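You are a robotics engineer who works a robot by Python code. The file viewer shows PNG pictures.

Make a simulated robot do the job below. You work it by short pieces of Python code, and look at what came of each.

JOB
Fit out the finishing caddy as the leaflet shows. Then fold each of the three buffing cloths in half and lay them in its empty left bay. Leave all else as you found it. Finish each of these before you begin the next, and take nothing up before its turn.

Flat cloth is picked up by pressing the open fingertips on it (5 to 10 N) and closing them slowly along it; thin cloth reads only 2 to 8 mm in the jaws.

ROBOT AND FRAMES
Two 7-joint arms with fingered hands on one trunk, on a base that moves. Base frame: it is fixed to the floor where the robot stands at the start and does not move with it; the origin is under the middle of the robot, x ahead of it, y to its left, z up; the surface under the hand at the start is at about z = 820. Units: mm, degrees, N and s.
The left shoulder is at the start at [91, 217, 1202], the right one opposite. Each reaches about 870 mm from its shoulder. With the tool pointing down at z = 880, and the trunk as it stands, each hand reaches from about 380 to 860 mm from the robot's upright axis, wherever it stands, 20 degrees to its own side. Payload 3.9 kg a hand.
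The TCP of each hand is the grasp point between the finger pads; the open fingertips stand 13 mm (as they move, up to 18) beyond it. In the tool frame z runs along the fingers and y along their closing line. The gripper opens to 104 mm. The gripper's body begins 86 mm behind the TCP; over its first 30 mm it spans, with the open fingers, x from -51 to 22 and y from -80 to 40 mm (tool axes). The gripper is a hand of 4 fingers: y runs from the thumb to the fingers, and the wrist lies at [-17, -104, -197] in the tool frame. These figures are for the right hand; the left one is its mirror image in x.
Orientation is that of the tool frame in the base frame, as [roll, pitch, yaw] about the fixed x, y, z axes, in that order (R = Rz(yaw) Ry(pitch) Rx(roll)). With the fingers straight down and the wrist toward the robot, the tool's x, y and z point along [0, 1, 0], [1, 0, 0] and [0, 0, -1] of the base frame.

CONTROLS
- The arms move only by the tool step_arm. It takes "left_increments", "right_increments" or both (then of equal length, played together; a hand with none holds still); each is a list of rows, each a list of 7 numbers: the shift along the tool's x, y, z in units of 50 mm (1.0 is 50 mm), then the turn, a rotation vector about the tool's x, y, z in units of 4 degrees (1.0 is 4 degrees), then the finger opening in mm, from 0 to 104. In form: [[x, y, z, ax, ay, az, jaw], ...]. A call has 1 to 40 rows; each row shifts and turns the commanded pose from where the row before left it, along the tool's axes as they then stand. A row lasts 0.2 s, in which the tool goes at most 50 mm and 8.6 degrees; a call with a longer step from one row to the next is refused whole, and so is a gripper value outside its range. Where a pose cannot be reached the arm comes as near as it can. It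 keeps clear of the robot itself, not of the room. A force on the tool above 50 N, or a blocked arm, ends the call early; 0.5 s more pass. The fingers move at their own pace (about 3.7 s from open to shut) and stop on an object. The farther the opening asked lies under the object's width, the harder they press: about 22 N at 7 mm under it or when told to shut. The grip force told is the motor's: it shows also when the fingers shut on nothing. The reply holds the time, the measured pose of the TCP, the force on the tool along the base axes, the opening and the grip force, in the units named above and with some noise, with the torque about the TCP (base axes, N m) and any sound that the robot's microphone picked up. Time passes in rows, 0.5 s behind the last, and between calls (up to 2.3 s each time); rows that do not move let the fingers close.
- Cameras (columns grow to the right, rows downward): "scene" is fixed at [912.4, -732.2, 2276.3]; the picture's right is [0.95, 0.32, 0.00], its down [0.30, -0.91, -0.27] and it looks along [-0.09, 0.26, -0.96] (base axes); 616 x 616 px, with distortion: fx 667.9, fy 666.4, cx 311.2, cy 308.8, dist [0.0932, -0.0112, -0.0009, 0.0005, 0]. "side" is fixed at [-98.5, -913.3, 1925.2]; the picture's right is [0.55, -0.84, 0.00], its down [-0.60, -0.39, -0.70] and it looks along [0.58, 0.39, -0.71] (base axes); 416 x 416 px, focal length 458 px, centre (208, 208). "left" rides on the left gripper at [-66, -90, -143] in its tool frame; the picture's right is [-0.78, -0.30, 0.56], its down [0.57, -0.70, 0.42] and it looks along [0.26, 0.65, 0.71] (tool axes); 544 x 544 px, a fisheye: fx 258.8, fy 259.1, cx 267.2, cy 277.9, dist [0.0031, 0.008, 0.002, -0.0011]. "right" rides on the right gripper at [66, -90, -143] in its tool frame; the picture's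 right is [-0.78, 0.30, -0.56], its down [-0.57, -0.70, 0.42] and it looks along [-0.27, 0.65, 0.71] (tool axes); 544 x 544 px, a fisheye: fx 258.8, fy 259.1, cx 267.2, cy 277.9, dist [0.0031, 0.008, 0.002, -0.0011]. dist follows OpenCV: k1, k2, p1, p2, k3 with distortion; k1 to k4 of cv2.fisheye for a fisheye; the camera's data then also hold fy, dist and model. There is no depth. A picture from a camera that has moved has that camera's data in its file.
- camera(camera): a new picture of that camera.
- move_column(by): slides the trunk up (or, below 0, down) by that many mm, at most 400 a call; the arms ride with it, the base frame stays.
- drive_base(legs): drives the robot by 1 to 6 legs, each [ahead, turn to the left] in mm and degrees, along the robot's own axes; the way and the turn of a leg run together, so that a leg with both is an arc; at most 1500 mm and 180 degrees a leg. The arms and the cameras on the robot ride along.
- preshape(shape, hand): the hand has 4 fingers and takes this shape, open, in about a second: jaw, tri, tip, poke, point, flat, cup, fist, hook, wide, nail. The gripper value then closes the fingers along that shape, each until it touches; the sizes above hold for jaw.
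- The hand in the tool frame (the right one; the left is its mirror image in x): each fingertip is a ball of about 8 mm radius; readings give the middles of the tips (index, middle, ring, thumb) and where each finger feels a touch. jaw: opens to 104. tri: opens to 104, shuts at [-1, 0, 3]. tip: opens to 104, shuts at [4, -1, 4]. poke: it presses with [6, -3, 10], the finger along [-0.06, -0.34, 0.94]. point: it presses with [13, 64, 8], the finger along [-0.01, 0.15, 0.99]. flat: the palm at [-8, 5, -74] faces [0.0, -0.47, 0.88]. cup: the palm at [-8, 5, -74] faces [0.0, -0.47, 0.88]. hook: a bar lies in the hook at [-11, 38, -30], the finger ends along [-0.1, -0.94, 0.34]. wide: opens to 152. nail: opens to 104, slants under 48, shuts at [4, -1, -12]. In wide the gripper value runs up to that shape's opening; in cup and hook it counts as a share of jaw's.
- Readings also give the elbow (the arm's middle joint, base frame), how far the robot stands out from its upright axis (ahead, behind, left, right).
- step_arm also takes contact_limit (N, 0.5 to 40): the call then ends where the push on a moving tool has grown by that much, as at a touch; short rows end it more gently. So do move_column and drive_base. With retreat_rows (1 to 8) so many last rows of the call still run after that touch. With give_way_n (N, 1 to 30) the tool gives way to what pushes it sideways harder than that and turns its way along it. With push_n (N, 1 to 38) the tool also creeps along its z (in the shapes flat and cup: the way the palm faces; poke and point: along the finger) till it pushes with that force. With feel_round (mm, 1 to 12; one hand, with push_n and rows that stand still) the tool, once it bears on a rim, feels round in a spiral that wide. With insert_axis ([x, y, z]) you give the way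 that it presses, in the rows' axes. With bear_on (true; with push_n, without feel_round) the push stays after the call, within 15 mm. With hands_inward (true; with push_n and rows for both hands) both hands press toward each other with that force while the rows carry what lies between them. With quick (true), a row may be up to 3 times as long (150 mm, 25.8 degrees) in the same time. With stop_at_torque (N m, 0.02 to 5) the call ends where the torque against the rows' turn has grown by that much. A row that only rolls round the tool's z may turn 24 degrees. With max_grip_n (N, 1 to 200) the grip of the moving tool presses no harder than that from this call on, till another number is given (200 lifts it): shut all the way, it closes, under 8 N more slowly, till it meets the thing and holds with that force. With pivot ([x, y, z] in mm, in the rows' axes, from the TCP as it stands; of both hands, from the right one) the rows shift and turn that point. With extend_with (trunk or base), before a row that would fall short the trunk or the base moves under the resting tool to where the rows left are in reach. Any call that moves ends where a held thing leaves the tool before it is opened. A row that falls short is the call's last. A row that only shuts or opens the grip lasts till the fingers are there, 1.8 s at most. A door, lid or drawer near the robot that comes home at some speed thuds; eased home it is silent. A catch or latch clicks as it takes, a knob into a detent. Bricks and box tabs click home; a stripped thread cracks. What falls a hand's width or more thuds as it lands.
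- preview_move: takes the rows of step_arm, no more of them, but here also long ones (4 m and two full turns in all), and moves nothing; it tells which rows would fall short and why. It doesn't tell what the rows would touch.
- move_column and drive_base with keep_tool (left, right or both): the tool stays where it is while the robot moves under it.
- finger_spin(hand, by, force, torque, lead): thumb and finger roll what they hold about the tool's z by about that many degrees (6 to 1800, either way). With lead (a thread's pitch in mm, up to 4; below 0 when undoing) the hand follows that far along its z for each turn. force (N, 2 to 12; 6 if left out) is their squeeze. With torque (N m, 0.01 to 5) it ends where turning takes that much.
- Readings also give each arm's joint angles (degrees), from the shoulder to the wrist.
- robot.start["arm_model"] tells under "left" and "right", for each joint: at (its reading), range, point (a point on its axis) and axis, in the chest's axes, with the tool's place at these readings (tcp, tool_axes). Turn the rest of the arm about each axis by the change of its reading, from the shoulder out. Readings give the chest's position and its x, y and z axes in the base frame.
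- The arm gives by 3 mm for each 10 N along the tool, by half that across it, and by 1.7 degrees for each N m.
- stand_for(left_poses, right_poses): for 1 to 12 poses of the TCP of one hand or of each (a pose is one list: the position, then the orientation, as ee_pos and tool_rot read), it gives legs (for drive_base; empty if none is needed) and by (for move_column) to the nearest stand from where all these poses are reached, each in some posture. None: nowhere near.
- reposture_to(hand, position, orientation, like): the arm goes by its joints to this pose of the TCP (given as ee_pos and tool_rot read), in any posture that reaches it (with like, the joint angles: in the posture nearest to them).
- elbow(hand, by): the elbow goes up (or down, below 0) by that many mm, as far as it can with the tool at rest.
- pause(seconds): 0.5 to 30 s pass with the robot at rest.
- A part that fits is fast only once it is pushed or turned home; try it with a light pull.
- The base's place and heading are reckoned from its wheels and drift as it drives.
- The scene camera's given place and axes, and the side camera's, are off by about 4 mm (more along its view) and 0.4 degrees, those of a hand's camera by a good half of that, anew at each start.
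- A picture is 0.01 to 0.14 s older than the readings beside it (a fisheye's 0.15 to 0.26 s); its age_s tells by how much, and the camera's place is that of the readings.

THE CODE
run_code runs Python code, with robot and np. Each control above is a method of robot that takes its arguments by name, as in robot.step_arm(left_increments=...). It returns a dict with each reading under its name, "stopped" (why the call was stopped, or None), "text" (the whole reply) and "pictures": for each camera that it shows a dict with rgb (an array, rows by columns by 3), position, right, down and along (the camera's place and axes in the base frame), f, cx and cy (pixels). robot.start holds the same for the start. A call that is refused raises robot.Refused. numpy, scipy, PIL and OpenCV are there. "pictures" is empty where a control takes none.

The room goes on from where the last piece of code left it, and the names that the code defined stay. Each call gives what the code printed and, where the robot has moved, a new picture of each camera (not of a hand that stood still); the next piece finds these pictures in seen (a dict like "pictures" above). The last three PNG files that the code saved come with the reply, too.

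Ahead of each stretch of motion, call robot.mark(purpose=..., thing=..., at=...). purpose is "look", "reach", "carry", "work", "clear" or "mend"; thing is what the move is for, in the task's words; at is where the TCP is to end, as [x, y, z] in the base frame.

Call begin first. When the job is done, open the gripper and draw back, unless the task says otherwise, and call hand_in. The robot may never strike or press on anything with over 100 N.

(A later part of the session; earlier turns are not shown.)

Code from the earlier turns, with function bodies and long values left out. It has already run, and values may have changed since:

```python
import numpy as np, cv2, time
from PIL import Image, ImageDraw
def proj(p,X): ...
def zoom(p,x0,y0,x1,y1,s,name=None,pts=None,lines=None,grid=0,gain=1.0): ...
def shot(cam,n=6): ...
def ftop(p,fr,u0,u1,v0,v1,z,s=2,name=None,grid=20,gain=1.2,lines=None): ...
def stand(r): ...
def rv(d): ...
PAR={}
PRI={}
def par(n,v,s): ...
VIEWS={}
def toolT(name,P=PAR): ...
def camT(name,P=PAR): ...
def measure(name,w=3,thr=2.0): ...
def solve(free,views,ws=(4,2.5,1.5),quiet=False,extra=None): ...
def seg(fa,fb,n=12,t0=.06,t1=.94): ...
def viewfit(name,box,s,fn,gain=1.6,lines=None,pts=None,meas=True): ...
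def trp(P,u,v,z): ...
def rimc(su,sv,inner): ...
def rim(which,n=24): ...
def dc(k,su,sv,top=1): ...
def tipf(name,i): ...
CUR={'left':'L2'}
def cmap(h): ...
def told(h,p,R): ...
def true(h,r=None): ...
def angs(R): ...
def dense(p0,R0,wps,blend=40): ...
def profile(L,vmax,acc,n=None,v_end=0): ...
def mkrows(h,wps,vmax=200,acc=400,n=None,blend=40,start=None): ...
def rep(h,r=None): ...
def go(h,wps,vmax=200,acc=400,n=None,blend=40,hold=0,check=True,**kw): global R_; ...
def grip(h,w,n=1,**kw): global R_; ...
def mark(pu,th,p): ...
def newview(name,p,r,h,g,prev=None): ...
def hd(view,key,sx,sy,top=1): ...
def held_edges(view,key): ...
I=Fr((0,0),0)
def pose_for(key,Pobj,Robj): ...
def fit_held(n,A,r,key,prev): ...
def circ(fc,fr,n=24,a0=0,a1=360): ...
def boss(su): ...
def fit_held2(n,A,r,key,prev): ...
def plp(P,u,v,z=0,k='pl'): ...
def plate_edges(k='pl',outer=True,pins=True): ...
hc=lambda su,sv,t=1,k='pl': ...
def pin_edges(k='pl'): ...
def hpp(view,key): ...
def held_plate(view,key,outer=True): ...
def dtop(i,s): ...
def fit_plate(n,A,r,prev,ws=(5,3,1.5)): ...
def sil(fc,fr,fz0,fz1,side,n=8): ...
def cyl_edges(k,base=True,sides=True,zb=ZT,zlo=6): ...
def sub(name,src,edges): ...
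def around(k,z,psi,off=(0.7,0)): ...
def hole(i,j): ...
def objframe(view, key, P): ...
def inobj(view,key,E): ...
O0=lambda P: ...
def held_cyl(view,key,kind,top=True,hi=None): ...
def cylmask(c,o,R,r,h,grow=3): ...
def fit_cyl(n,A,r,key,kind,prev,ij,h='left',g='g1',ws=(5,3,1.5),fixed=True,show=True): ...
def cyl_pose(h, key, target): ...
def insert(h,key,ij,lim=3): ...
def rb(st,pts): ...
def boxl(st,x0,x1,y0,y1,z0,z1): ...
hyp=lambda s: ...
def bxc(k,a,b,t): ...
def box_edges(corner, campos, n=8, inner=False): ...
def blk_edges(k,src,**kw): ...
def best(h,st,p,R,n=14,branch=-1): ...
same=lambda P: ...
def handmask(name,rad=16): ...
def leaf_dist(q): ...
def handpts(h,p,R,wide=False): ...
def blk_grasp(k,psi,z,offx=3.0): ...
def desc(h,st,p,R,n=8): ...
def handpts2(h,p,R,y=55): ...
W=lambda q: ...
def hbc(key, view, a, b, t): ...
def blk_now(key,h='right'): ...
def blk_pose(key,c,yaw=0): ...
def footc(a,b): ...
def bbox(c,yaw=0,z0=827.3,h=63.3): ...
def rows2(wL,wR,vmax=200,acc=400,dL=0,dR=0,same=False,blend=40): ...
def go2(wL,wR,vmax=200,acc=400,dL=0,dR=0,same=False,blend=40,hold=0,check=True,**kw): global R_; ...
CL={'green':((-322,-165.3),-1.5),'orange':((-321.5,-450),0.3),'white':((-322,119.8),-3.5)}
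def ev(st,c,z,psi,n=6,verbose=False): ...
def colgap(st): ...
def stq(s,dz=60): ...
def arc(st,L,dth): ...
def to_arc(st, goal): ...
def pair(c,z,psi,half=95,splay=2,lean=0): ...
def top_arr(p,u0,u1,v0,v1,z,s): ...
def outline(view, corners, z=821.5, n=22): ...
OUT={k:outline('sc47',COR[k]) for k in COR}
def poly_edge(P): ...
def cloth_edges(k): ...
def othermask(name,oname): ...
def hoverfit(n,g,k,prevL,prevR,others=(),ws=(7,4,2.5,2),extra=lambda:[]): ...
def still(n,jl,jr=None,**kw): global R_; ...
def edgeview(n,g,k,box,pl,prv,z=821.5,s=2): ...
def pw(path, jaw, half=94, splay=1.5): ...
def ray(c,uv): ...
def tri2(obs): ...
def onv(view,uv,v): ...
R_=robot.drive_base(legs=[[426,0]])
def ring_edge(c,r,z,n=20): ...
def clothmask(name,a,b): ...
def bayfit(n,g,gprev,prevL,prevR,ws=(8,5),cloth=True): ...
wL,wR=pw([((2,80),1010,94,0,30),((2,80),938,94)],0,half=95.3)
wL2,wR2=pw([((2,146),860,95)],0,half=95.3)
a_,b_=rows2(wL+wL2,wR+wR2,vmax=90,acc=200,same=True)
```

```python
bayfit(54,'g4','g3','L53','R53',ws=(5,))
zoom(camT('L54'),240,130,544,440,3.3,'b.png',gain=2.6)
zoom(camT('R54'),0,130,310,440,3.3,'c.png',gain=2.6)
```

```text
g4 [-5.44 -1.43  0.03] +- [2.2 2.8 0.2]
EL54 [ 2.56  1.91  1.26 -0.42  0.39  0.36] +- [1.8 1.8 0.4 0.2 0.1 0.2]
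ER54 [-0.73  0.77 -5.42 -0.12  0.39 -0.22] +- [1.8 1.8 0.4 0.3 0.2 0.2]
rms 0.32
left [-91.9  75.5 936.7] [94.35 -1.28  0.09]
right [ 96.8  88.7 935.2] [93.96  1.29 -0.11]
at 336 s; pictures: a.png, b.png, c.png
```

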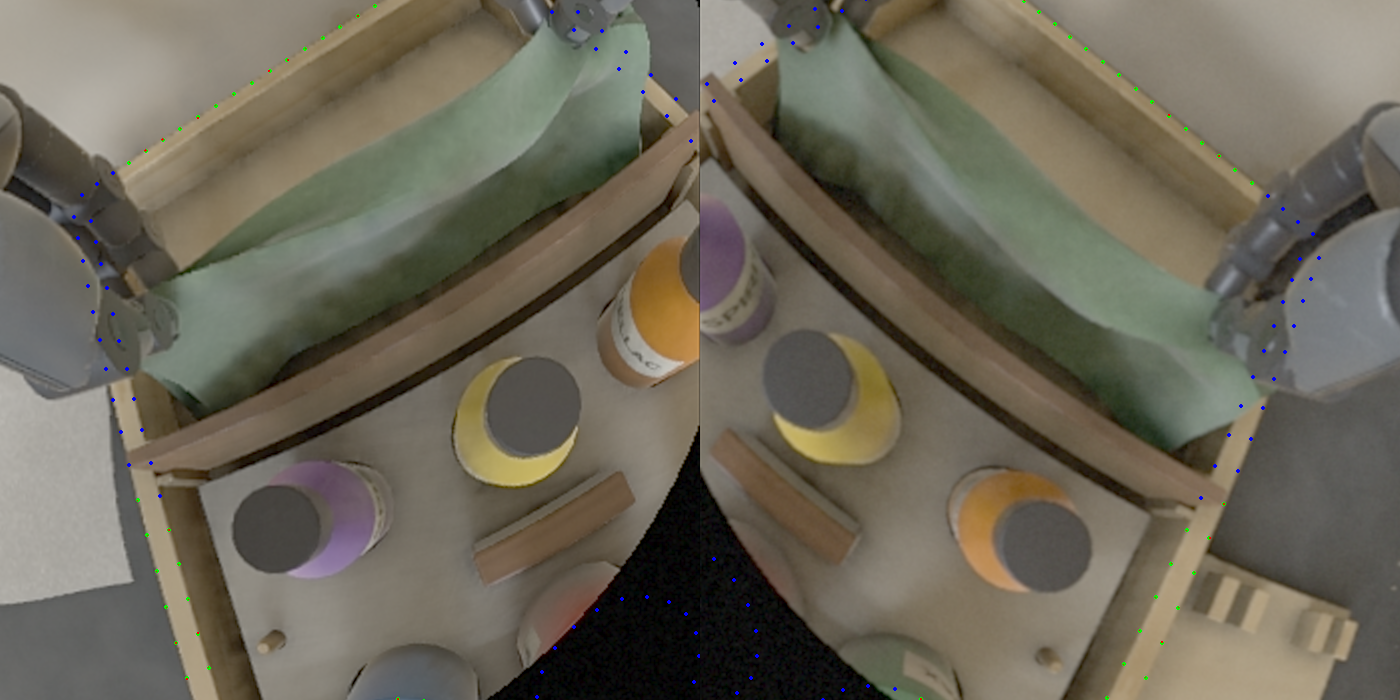

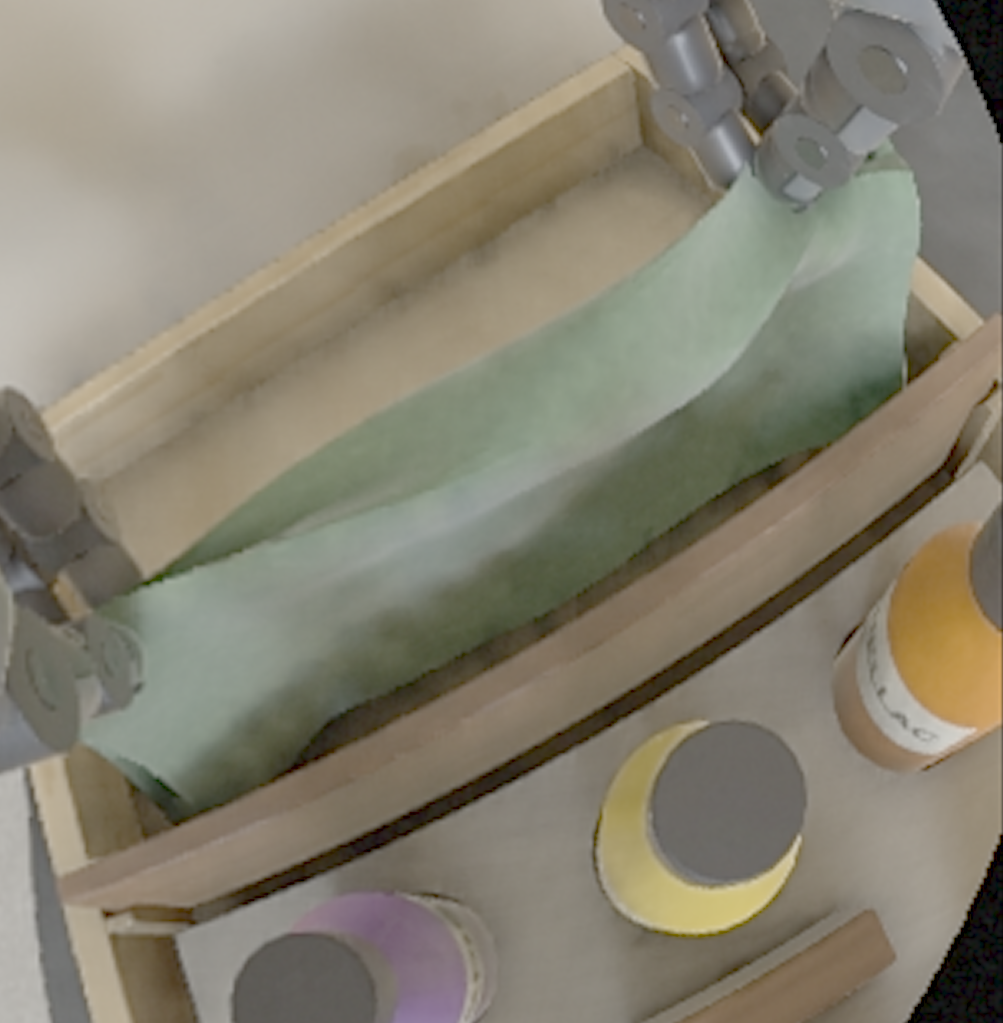

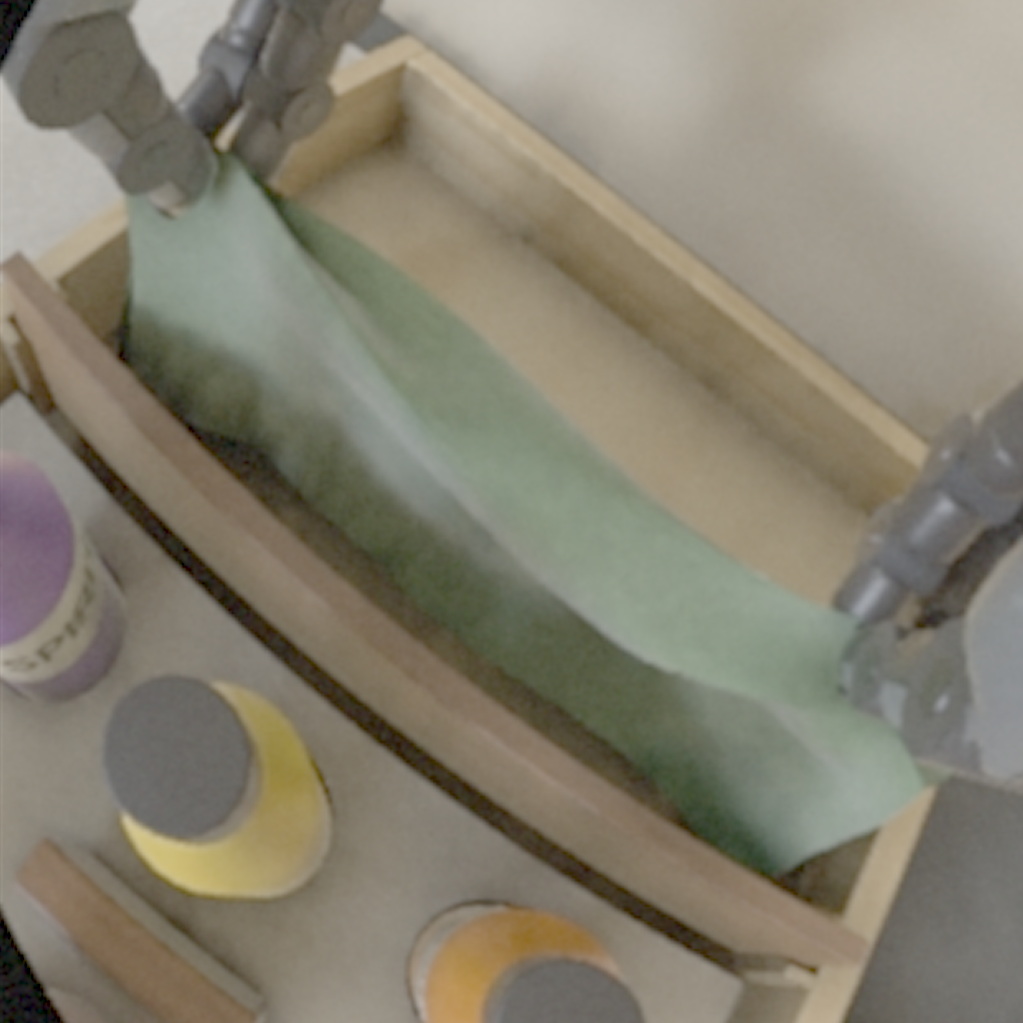

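```python
wL,wR=pw([((2,77),926,93,0,8),((2,147),858,92.5)],0,half=94.5)
go2(wL,wR,vmax=60,acc=150,same=True)
def look2(n,prevL,prevR,g,gain=2.4):
    pl_=shot('left',4); pr=shot('right',4)
    newview('L%d'%n,pl_,R_,'left',g,prevL); newview('R%d'%n,pr,R_,'right',g,prevR)
    zoom(camT('L%d'%n),214,110,544,500,2.7,'b.png',gain=gain); zoom(camT('R%d'%n),0,110,330,500,2.7,'c.png',gain=gain)
    ims=[ftop(camT(v_),I,-165,165,30,225,830,2.6,None,grid=20,gain=gain) for v_ in('L%d'%n,'R%d'%n)]
    im=Image.new('RGB',(2*ims[0].width,ims[0].height)); im.paste(ims[0],(0,0)); im.paste(ims[1],(ims[0].width,0)); im.save('a.png')
look2(55,'L54','R54','g4')
```

```text
11 rows
t 338.2 left T [-92.5 143.2 857.4] ang [92.45 -1.49  0.01] F [ 0.1 -1.   0.6] M [0.11 0.02 0.01] w 5.9 gf 22.2 | stopped: None
    q [79.8, 1.5, -99.8, 58.5, 55.1, -80.4, 126.7] elbow [-434.   82. 1179.] chest z 1244.3
    >> left joints allow a turn about the tool's z of: [140.0, -20.0]
    >> right joints allow a turn about the tool's z of: [20.0, 0.0]
t 338.2 right T [ 95.2 150.  858.2] ang [92.66  1.59  0.  ] F [0.1 0.2 0. ] M [-0.01  0.02  0.  ] w 3.0 gf 22.4 | stopped: None
    q [52.0, 23.9, -16.1, 41.3, 58.5, -61.2, -41.9] elbow [-118. -200. 1111.] chest z 1244.3
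    >> left joints allow a turn about the tool's z of: [140.0, -20.0]
    >> right joints allow a turn about the tool's z of: [20.0, 0.0]
at 338 s; pictures: scene, right, left, side, b.png, c.png, a.png
```

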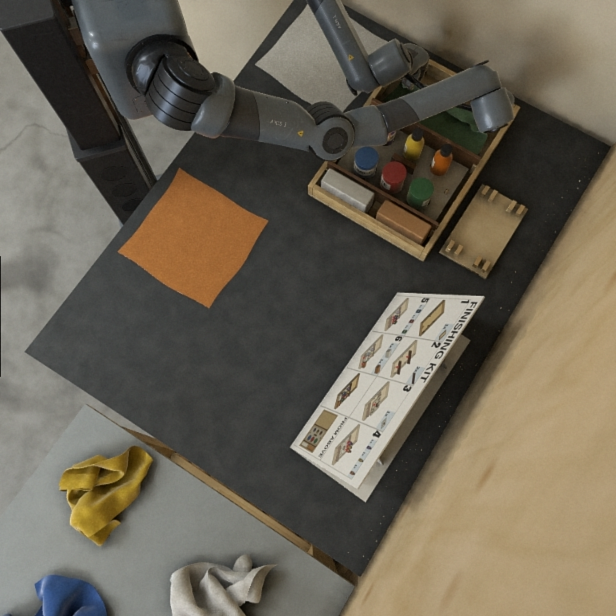

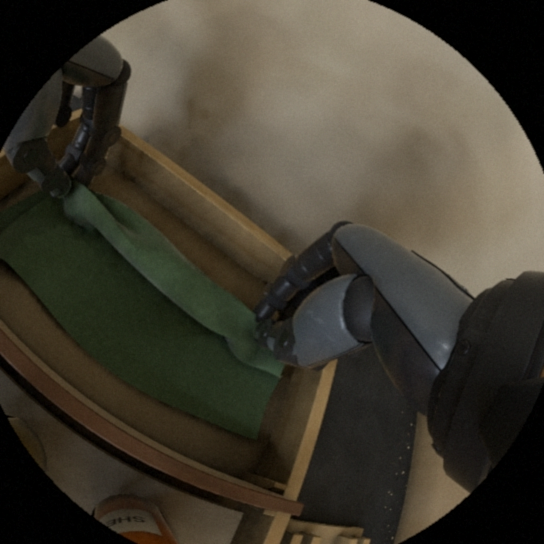

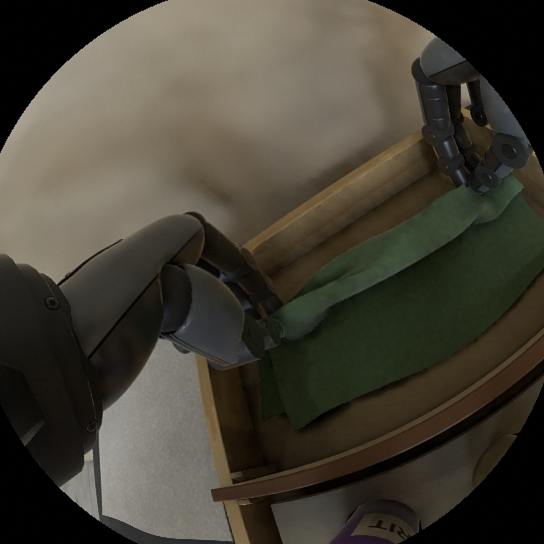

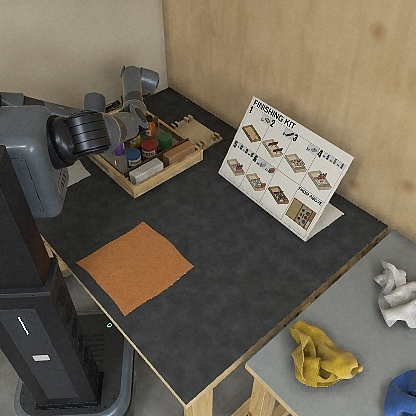

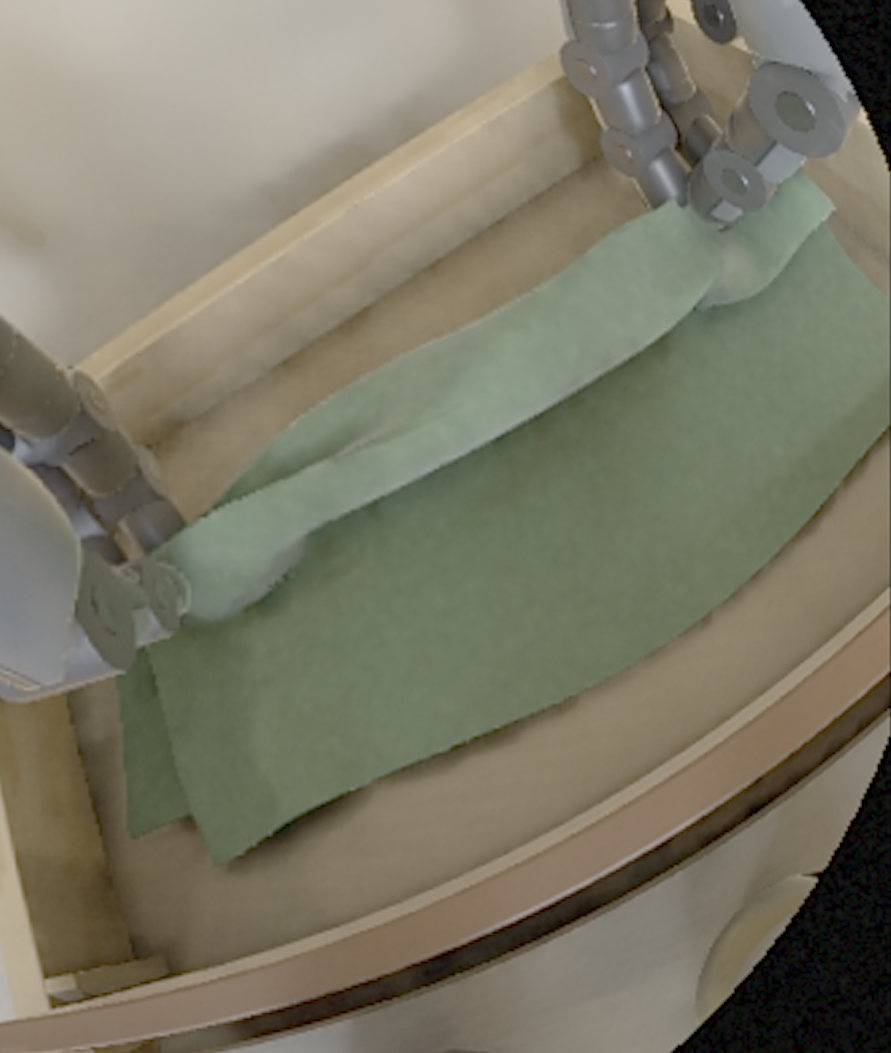

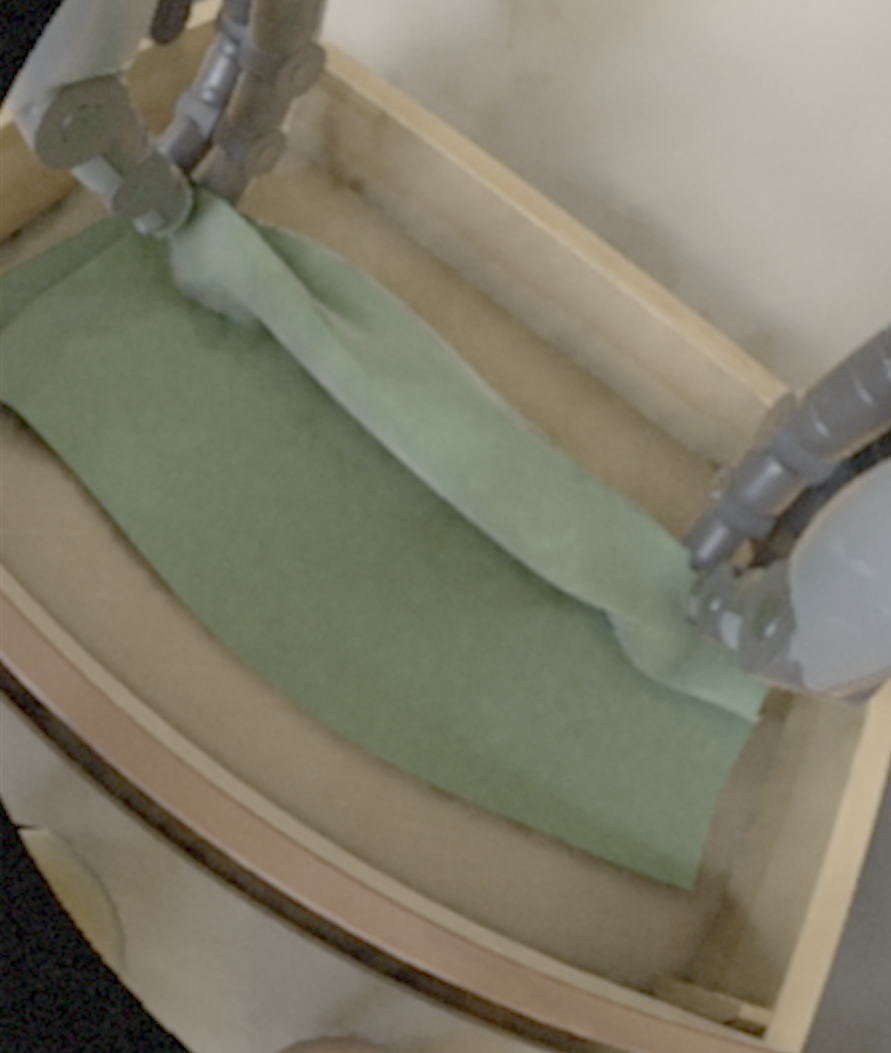

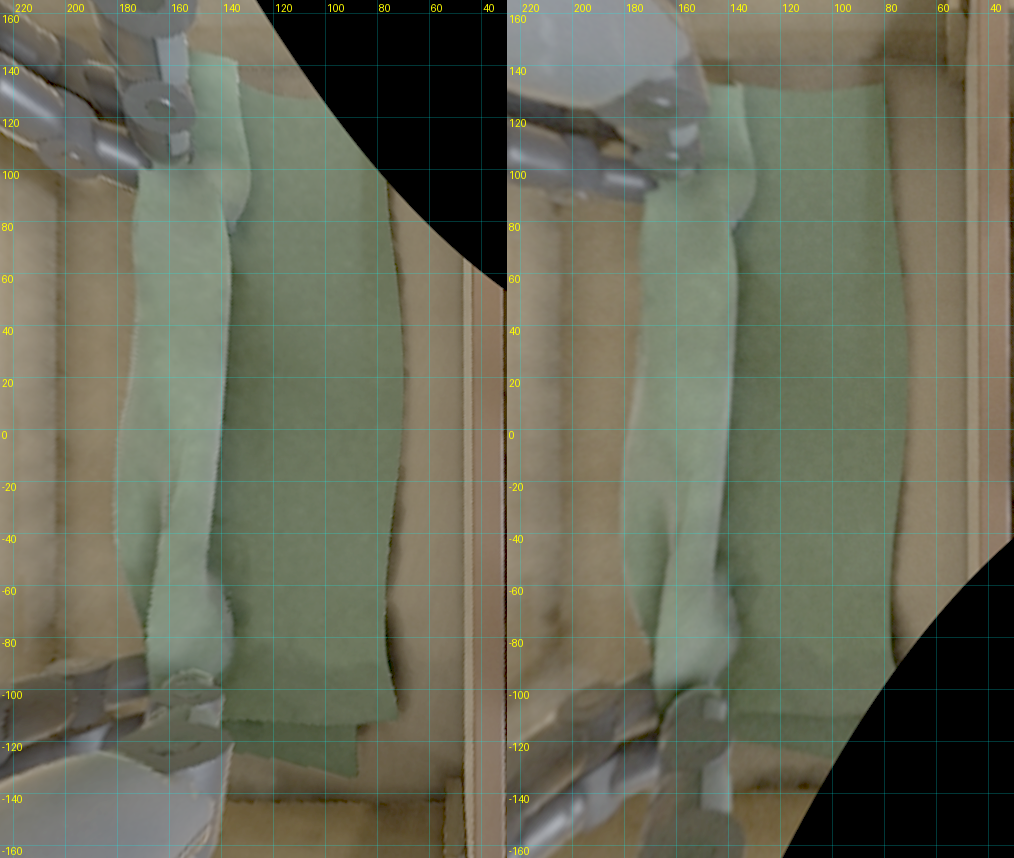

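```python
wL,wR=pw([((2,164),868,92)],0,half=94.5)
go2(wL,wR,vmax=40,acc=150,same=True)
look2(56,'L54','R54','g4')
```

```text
4 rows
t 339.9 left T [-92.  160.3 868.3] ang [92.05 -1.49 -0.09] F [ 0.2 -0.9  0.1] M [0.1  0.04 0.02] w 5.9 gf 21.5 | stopped: None
    q [80.5, 3.4, -99.0, 58.8, 55.2, -79.9, 124.6] elbow [-438.   91. 1184.] chest z 1244.3
    >> left joints allow a turn about the tool's z of: [100.0, -20.0]
    >> right joints allow a turn about the tool's z of: [20.0, 0.0]
t 339.9 right T [ 96.9 167.2 867.3] ang [92.06  1.59  0.01] F [ 0.5  0.3 -0.1] M [-0.03  0.07  0.04] w 3.0 gf 21.7 | stopped: None
    q [58.5, 21.9, -17.1, 31.4, 60.0, -59.2, -44.2] elbow [-122. -174. 1137.] chest z 1244.3
    >> left joints allow a turn about the tool's z of: [100.0, -20.0]
    >> right joints allow a turn about the tool's z of: [20.0, 0.0]
at 340 s; pictures: scene, right, left, side, b.png, c.png, a.png
```

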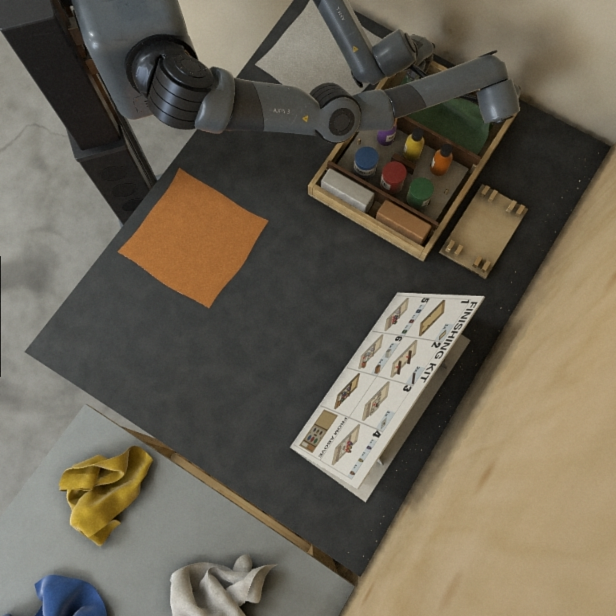

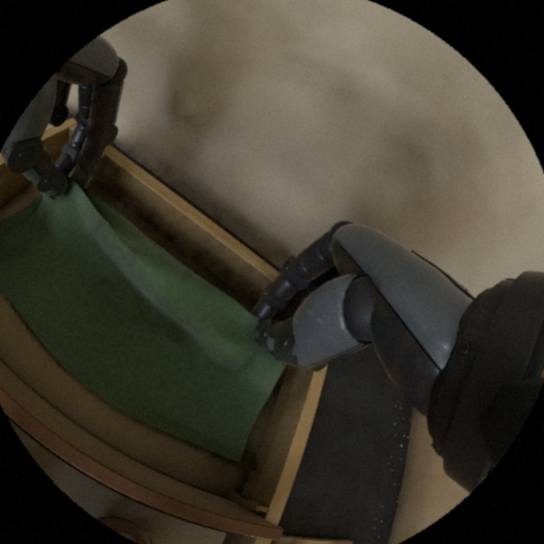

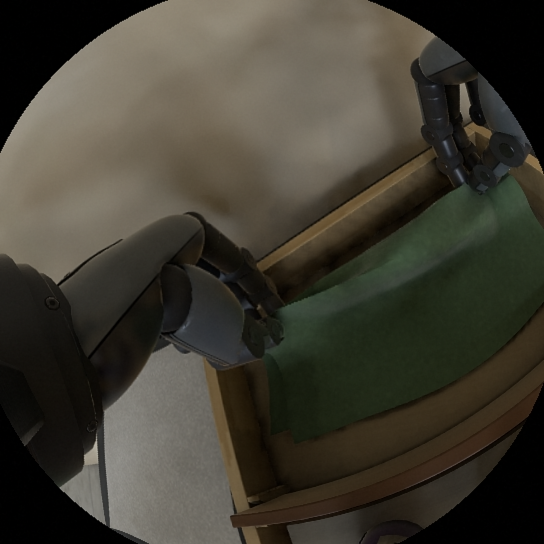

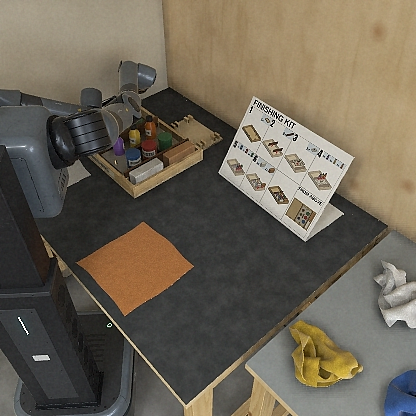

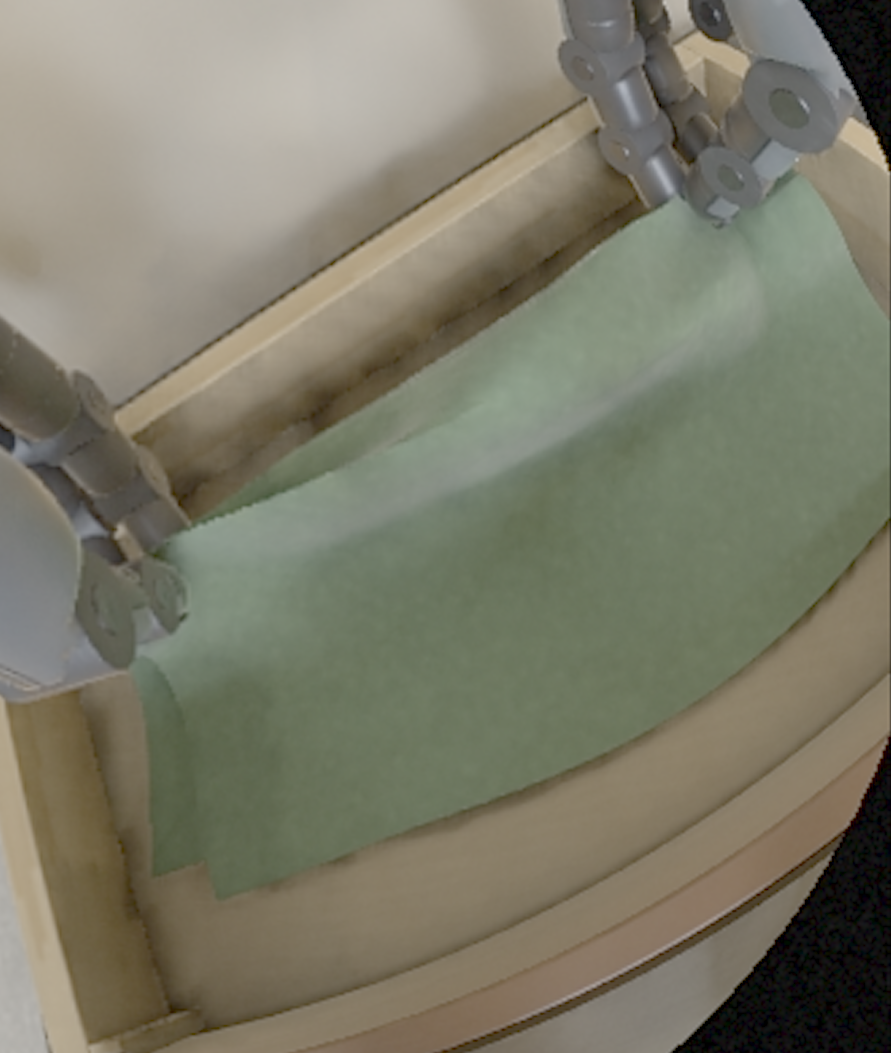

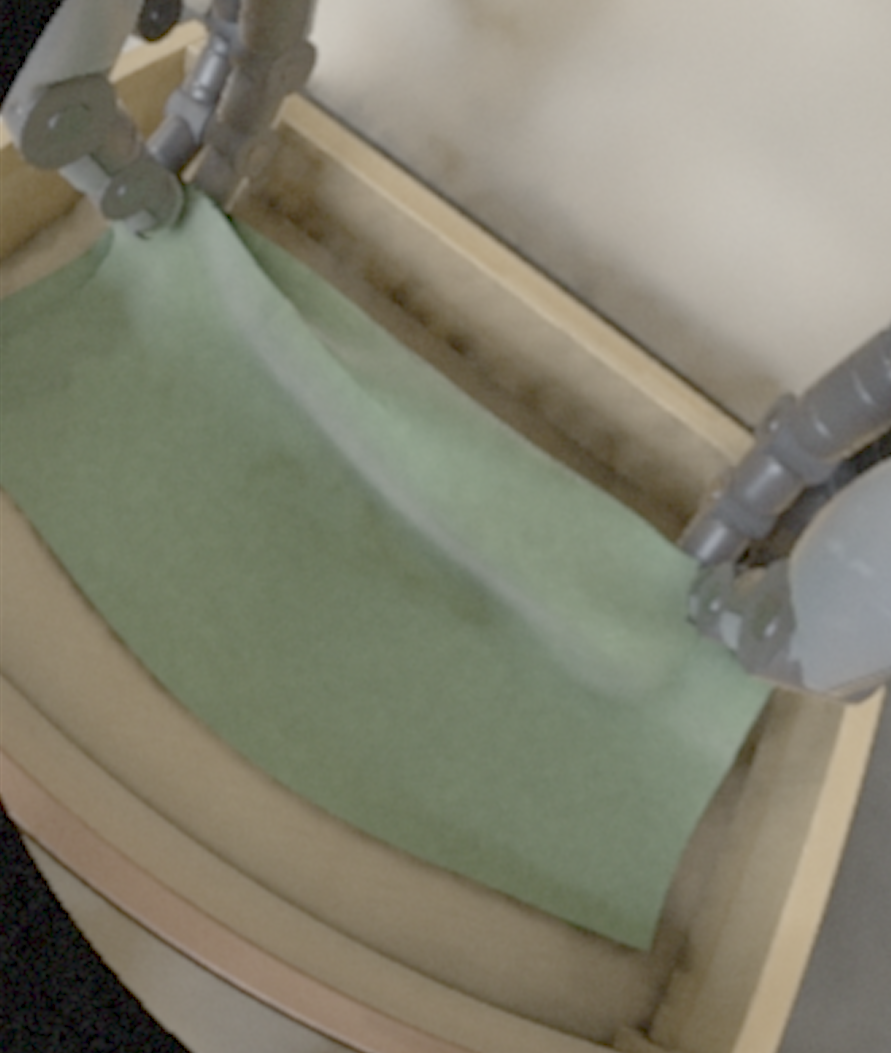

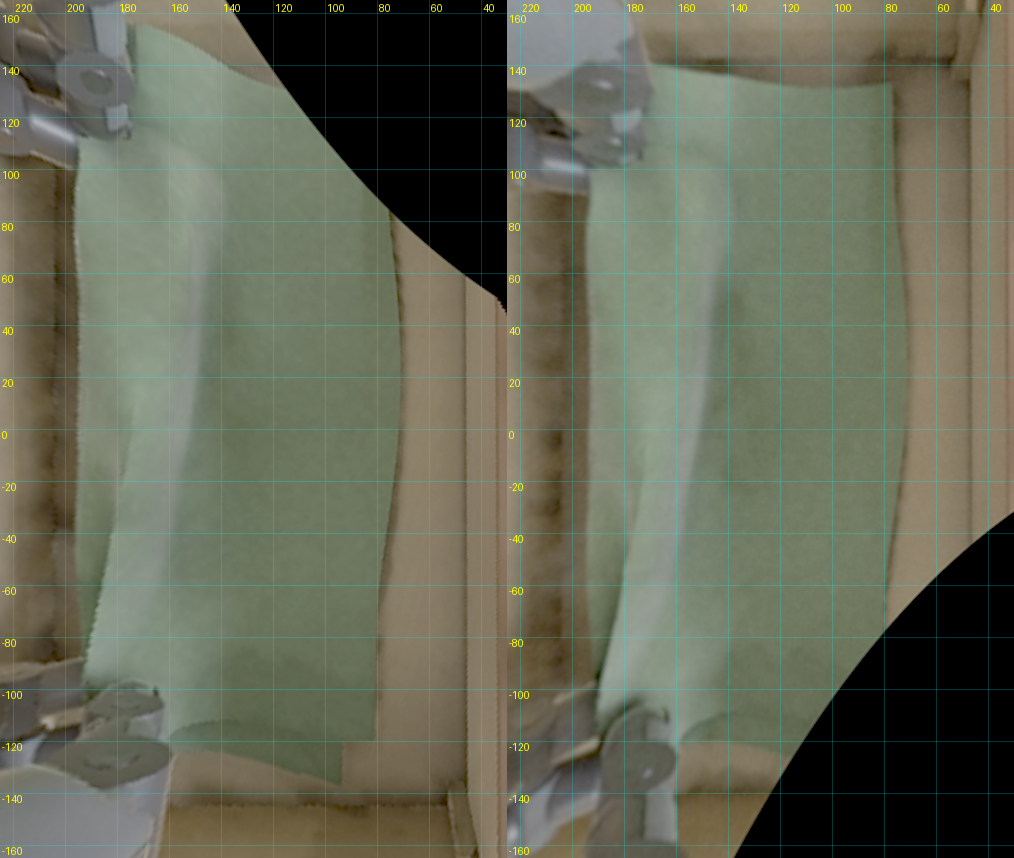

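```python
pl,Rl=true('left'); pr_,Rr=true('right')
mark('clear','green cloth',pl+[0,-20,110])
still(0,[14,26,26])
pl,Rl=true('left'); pr_,Rr=true('right')
go2([(pl+[0,0,45],Rl,26,20),(pl+[0,-22,105],Rl,34)],[(pr_+[0,0,45],Rr,26,20),(pr_+[0,-22,105],Rr,34)],vmax=130,acc=300,same=True)
look2(57,'L54','R54','g4')
```

```text
t 341.9 left T [-92.  159.9 868.5] ang [92.05 -1.49 -0.09] F [ 0.3 -0.7  0. ] M [0.11 0.04 0.02] w 25.5 gf 0.1 | stopped: None
    q [80.5, 3.4, -99.0, 58.8, 55.1, -79.9, 124.6] elbow [-438.   91. 1184.] chest z 1244.3
    >> left_mean force: [-0.01, -0.85, 0.04]
    >> right_mean force: [0.39, -0.29, 0.1]
    >> right_touch: [-, [-12.4, 41.3, -1.3], -, -]
    >> left joints allow a turn about the tool's z of: [100.0, -20.0]
    >> right joints allow a turn about the tool's z of: [20.0, 0.0]
t 341.9 right T [ 97.1 166.9 867.7] ang [92.06  1.59 -0.09] F [ 0.3 -1.4  0.4] M [-0.01  0.06  0.03] w 25.5 gf 0.0 | stopped: None
    q [58.5, 21.9, -17.1, 31.5, 60.0, -59.2, -44.1] elbow [-122. -174. 1137.] chest z 1244.3
    >> left_mean force: [-0.01, -0.85, 0.04]
    >> right_mean force: [0.39, -0.29, 0.1]
    >> right_touch: [-, [-12.4, 41.3, -1.3], -, -]
    >> left joints allow a turn about the tool's z of: [100.0, -20.0]
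    >> right joints allow a turn about the tool's z of: [20.0, 0.0]
[[-9.3, 20.8, 4.1], [11.5, 20.9, 3.9], [29.7, -7.2, -53.6], [0.1, -20.5, 2.7]] [[8.9, 21.9, 4.0], [-11.5, 19.2, 3.1], [-29.7, -6.5, -53.9], [0.8, -21.3, 2.9]]
7 rows
t 343.8 left T [-92.6 138.2 973.9] ang [92.05 -1.59 -0.09] F [ 0.4 -0.7  0.3] M [0.06 0.07 0.02] w 32.9 gf 0.0 | stopped: None
    q [89.6, 10.9, -91.9, 73.6, 60.4, -90.3, 125.7] elbow [-444.  115. 1244.] chest z 1245.3
    >> left joints allow a turn about the tool's z of: [90.0, -30.0]
    >> right joints allow a turn about the tool's z of: [10.0, -20.0]
t 343.8 right T [ 97.  145.2 973.3] ang [92.06  1.59 -0.09] F [0.4 0.6 0. ] M [-0.08  0.04  0.03] w 31.4 gf 0.0 | stopped: None
    q [51.4, 29.5, -13.0, 59.4, 56.1, -74.5, -30.0] elbow [ -99. -222. 1121.] chest z 1245.3
    >> left joints allow a turn about the tool's z of: [90.0, -30.0]
    >> right joints allow a turn about the tool's z of: [10.0, -20.0]
at 344 s; pictures: scene, right, left, side, b.png, c.png, a.png
```

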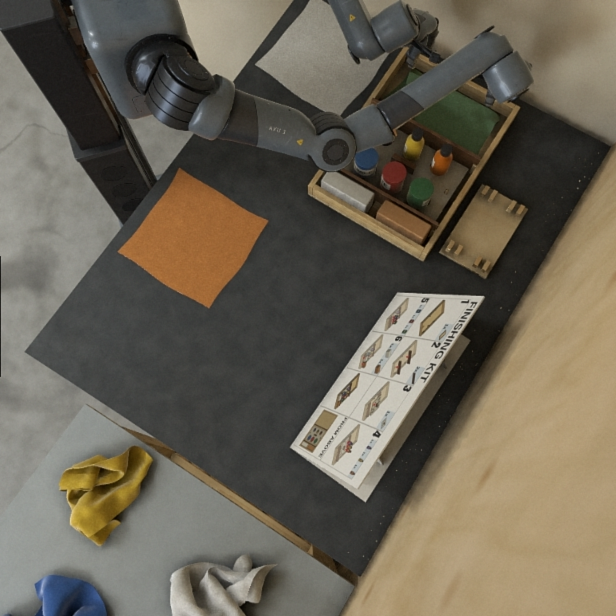

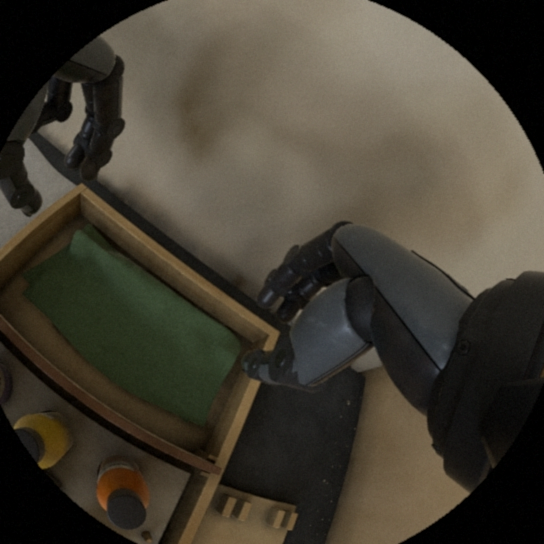

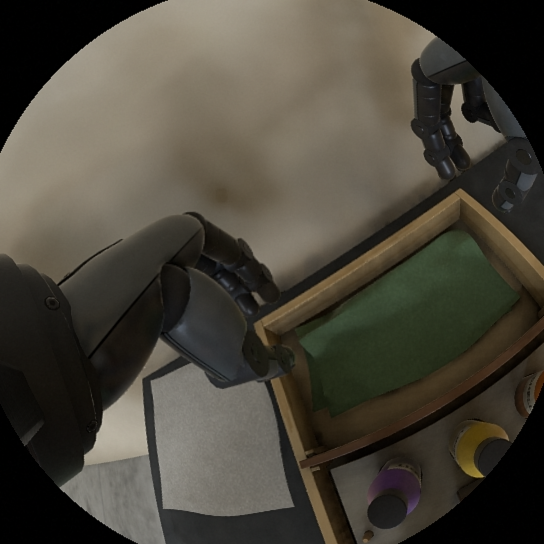

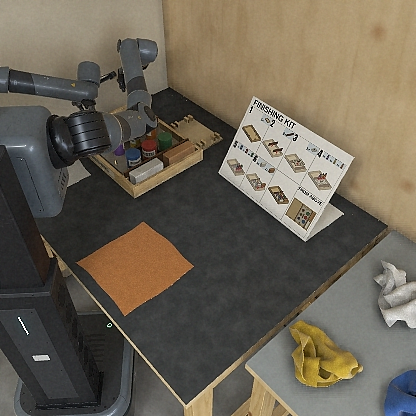

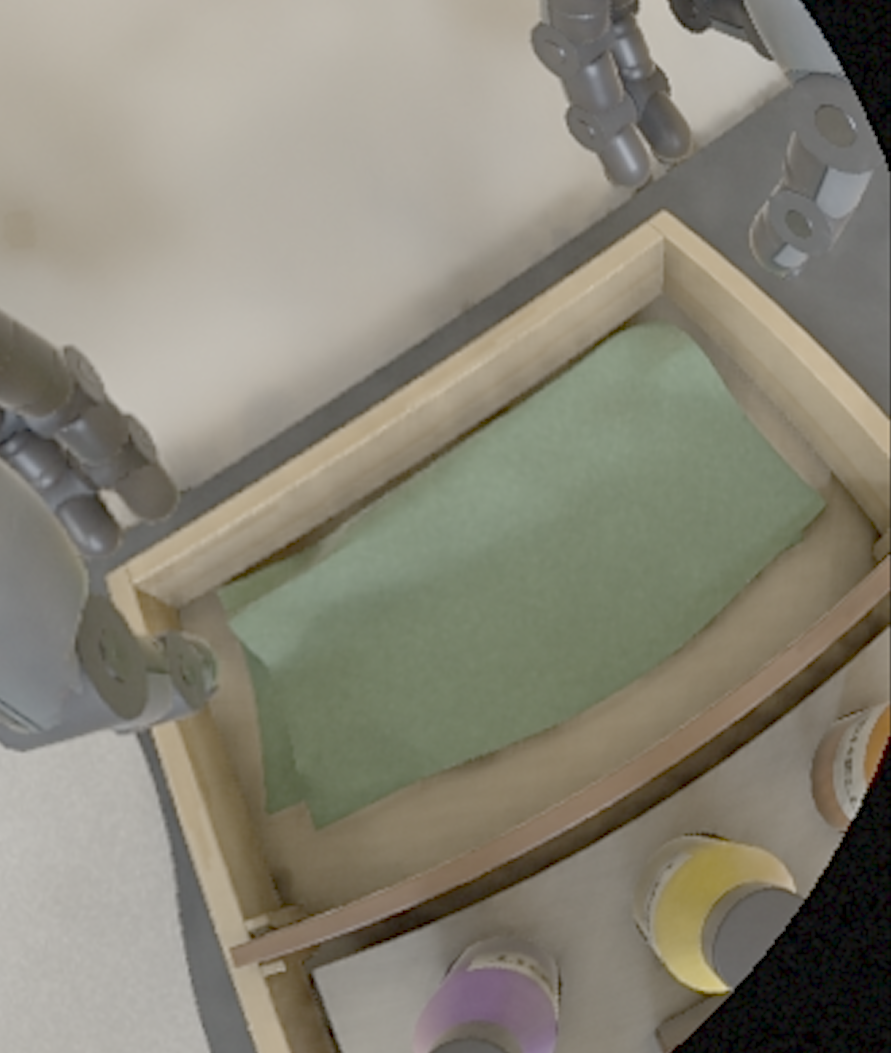

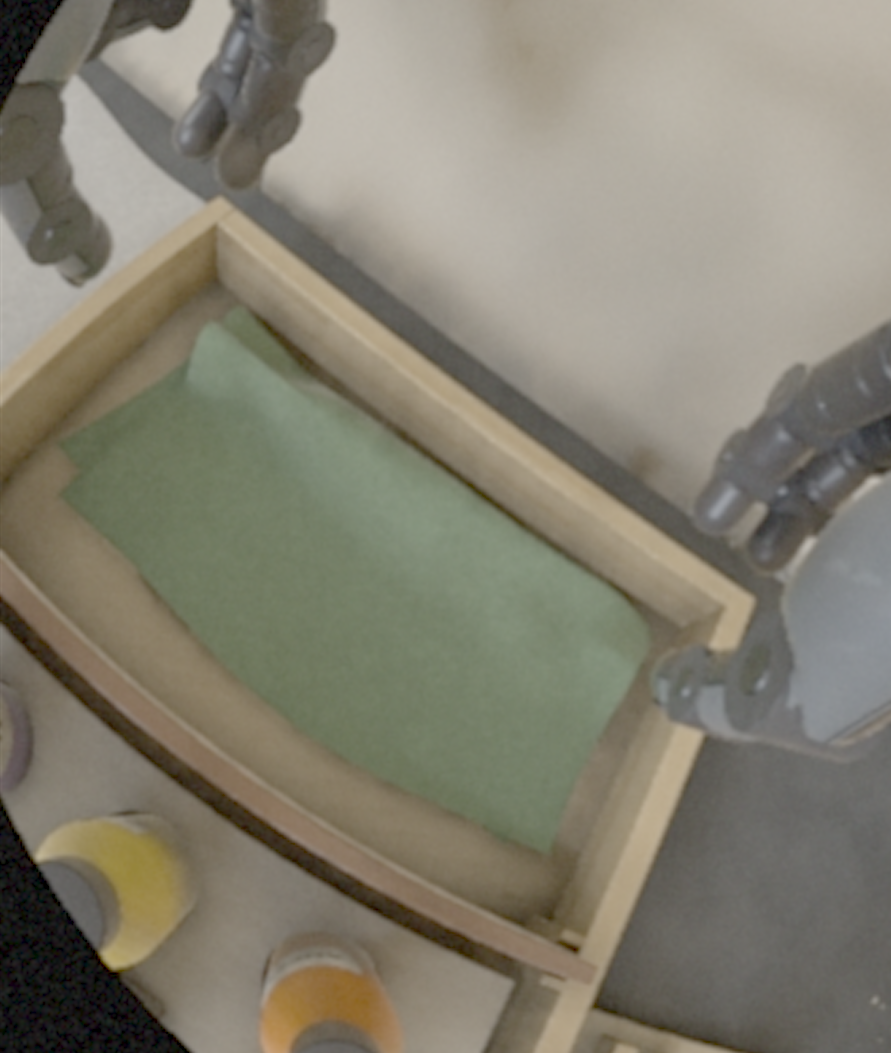

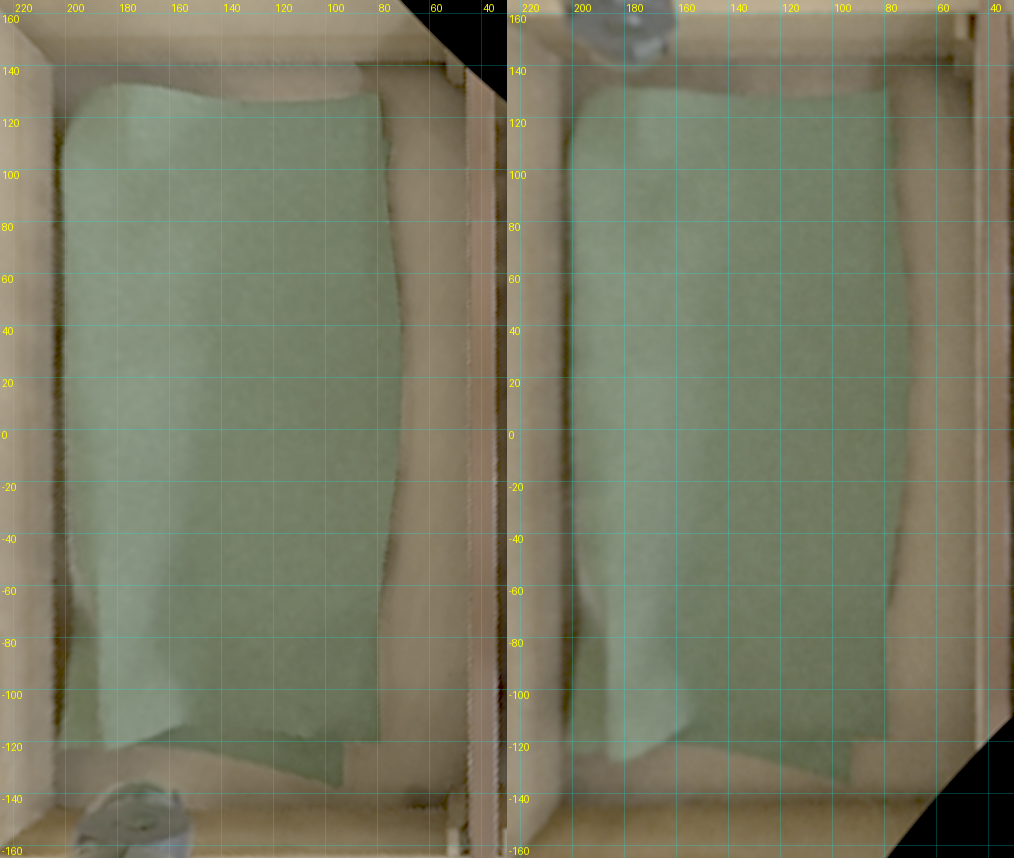

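```python
P_=OUT['white']; 
def midline(k):
    O=OUT[k]; f=lambda P:(lambda Q_:np.polyfit(Q_[:,0],Q_[:,1],1))(P[~np.isnan(P[:,0])])
    a=(f(O[1])+f(O[3]))/2; uc=(np.nanmean(O[0][:,0])+np.nanmean(O[2][:,0]))/2
    return (uc,np.polyval(a,uc)),np.degrees(np.arctan(a[0])),f(O[1]),f(O[3])
for k in OUT: print(k,midline(k))
c,a=midline('white')[:2]; CL['white']=((c[0],c[1]),-3.5)
(pL,RL),(pR,RR)=pair(CL['white'][0],862,86.5,splay=1.5)
mark('reach','white cloth',pL-[0,0,28])
R_=robot.drive_base(legs=[[-160,0]]); print(stand(R_))
pl,Rl=true('left'); pr_,Rr=true('right'); print(pl,pr_)
wL=[(pL+[12,-8,108],RL,42,60),(pL,RL,42)]; wR=[(pR+[12,-8,108],RR,42,60),(pR,RR,42)]
go2(wL,wR,vmax=200,acc=400,same=True)
```

```text
green ((np.float64(-317.7334990036791), np.float64(-167.7385799836991)), np.float64(-2.161108979569995), array([  -0.0360095 , -304.19104844]), array([ -0.03946323, -55.2663258 ]))
orange ((np.float64(-317.52891873948533), np.float64(-452.59305534970474)), np.float64(0.08614478482168388), array([   0.00612239, -575.88265556]), array([  -0.00311537, -328.34863853]))
white ((np.float64(-318.2089474472946), np.float64(116.83684317945824)), np.float64(-4.3084613705825845), array([ -0.07494085, -32.25025203]), array([ -0.07573693, 217.97691868]))
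(np.float64(-653.9973058527943), np.float64(-403.14504640882836), np.float64(51.25038353543747), np.float64(62.09999999999968))
[-193.28363722   12.03256007  974.26039587] [ -3.73800704  19.20130364 973.27821071]
12 rows
t 348.4 left T [-412.3  123.4  860.6] ang [86.66 -1.63  0.25] F [ 0.3 -1.1  0.6] M [0.09 0.05 0.04] w 40.7 gf 0.0 | stopped: None
    q [73.5, 51.3, -104.8, 110.1, 35.6, -75.0, 130.6] elbow [-739.   91. 1224.] chest z 1245.2
    >> left joints allow a turn about the tool's z of: [360.0, -70.0]
    >> right joints allow a turn about the tool's z of: [20.0, -50.0]
t 348.4 right T [-222.9  111.8  860.9] ang [86.26  1.38  0.15] F [ 0.1  0.5 -0.3] M [-0.04  0.02  0.01] w 40.0 gf 0.1 | stopped: None
    q [39.7, 13.4, -34.1, 72.6, 32.0, -60.2, 4.0] elbow [-281. -335. 1043.] chest z 1245.2
    >> left joints allow a turn about the tool's z of: [360.0, -70.0]
    >> right joints allow a turn about the tool's z of: [20.0, -50.0]
at 348 s; pictures: scene, right, left, side
```

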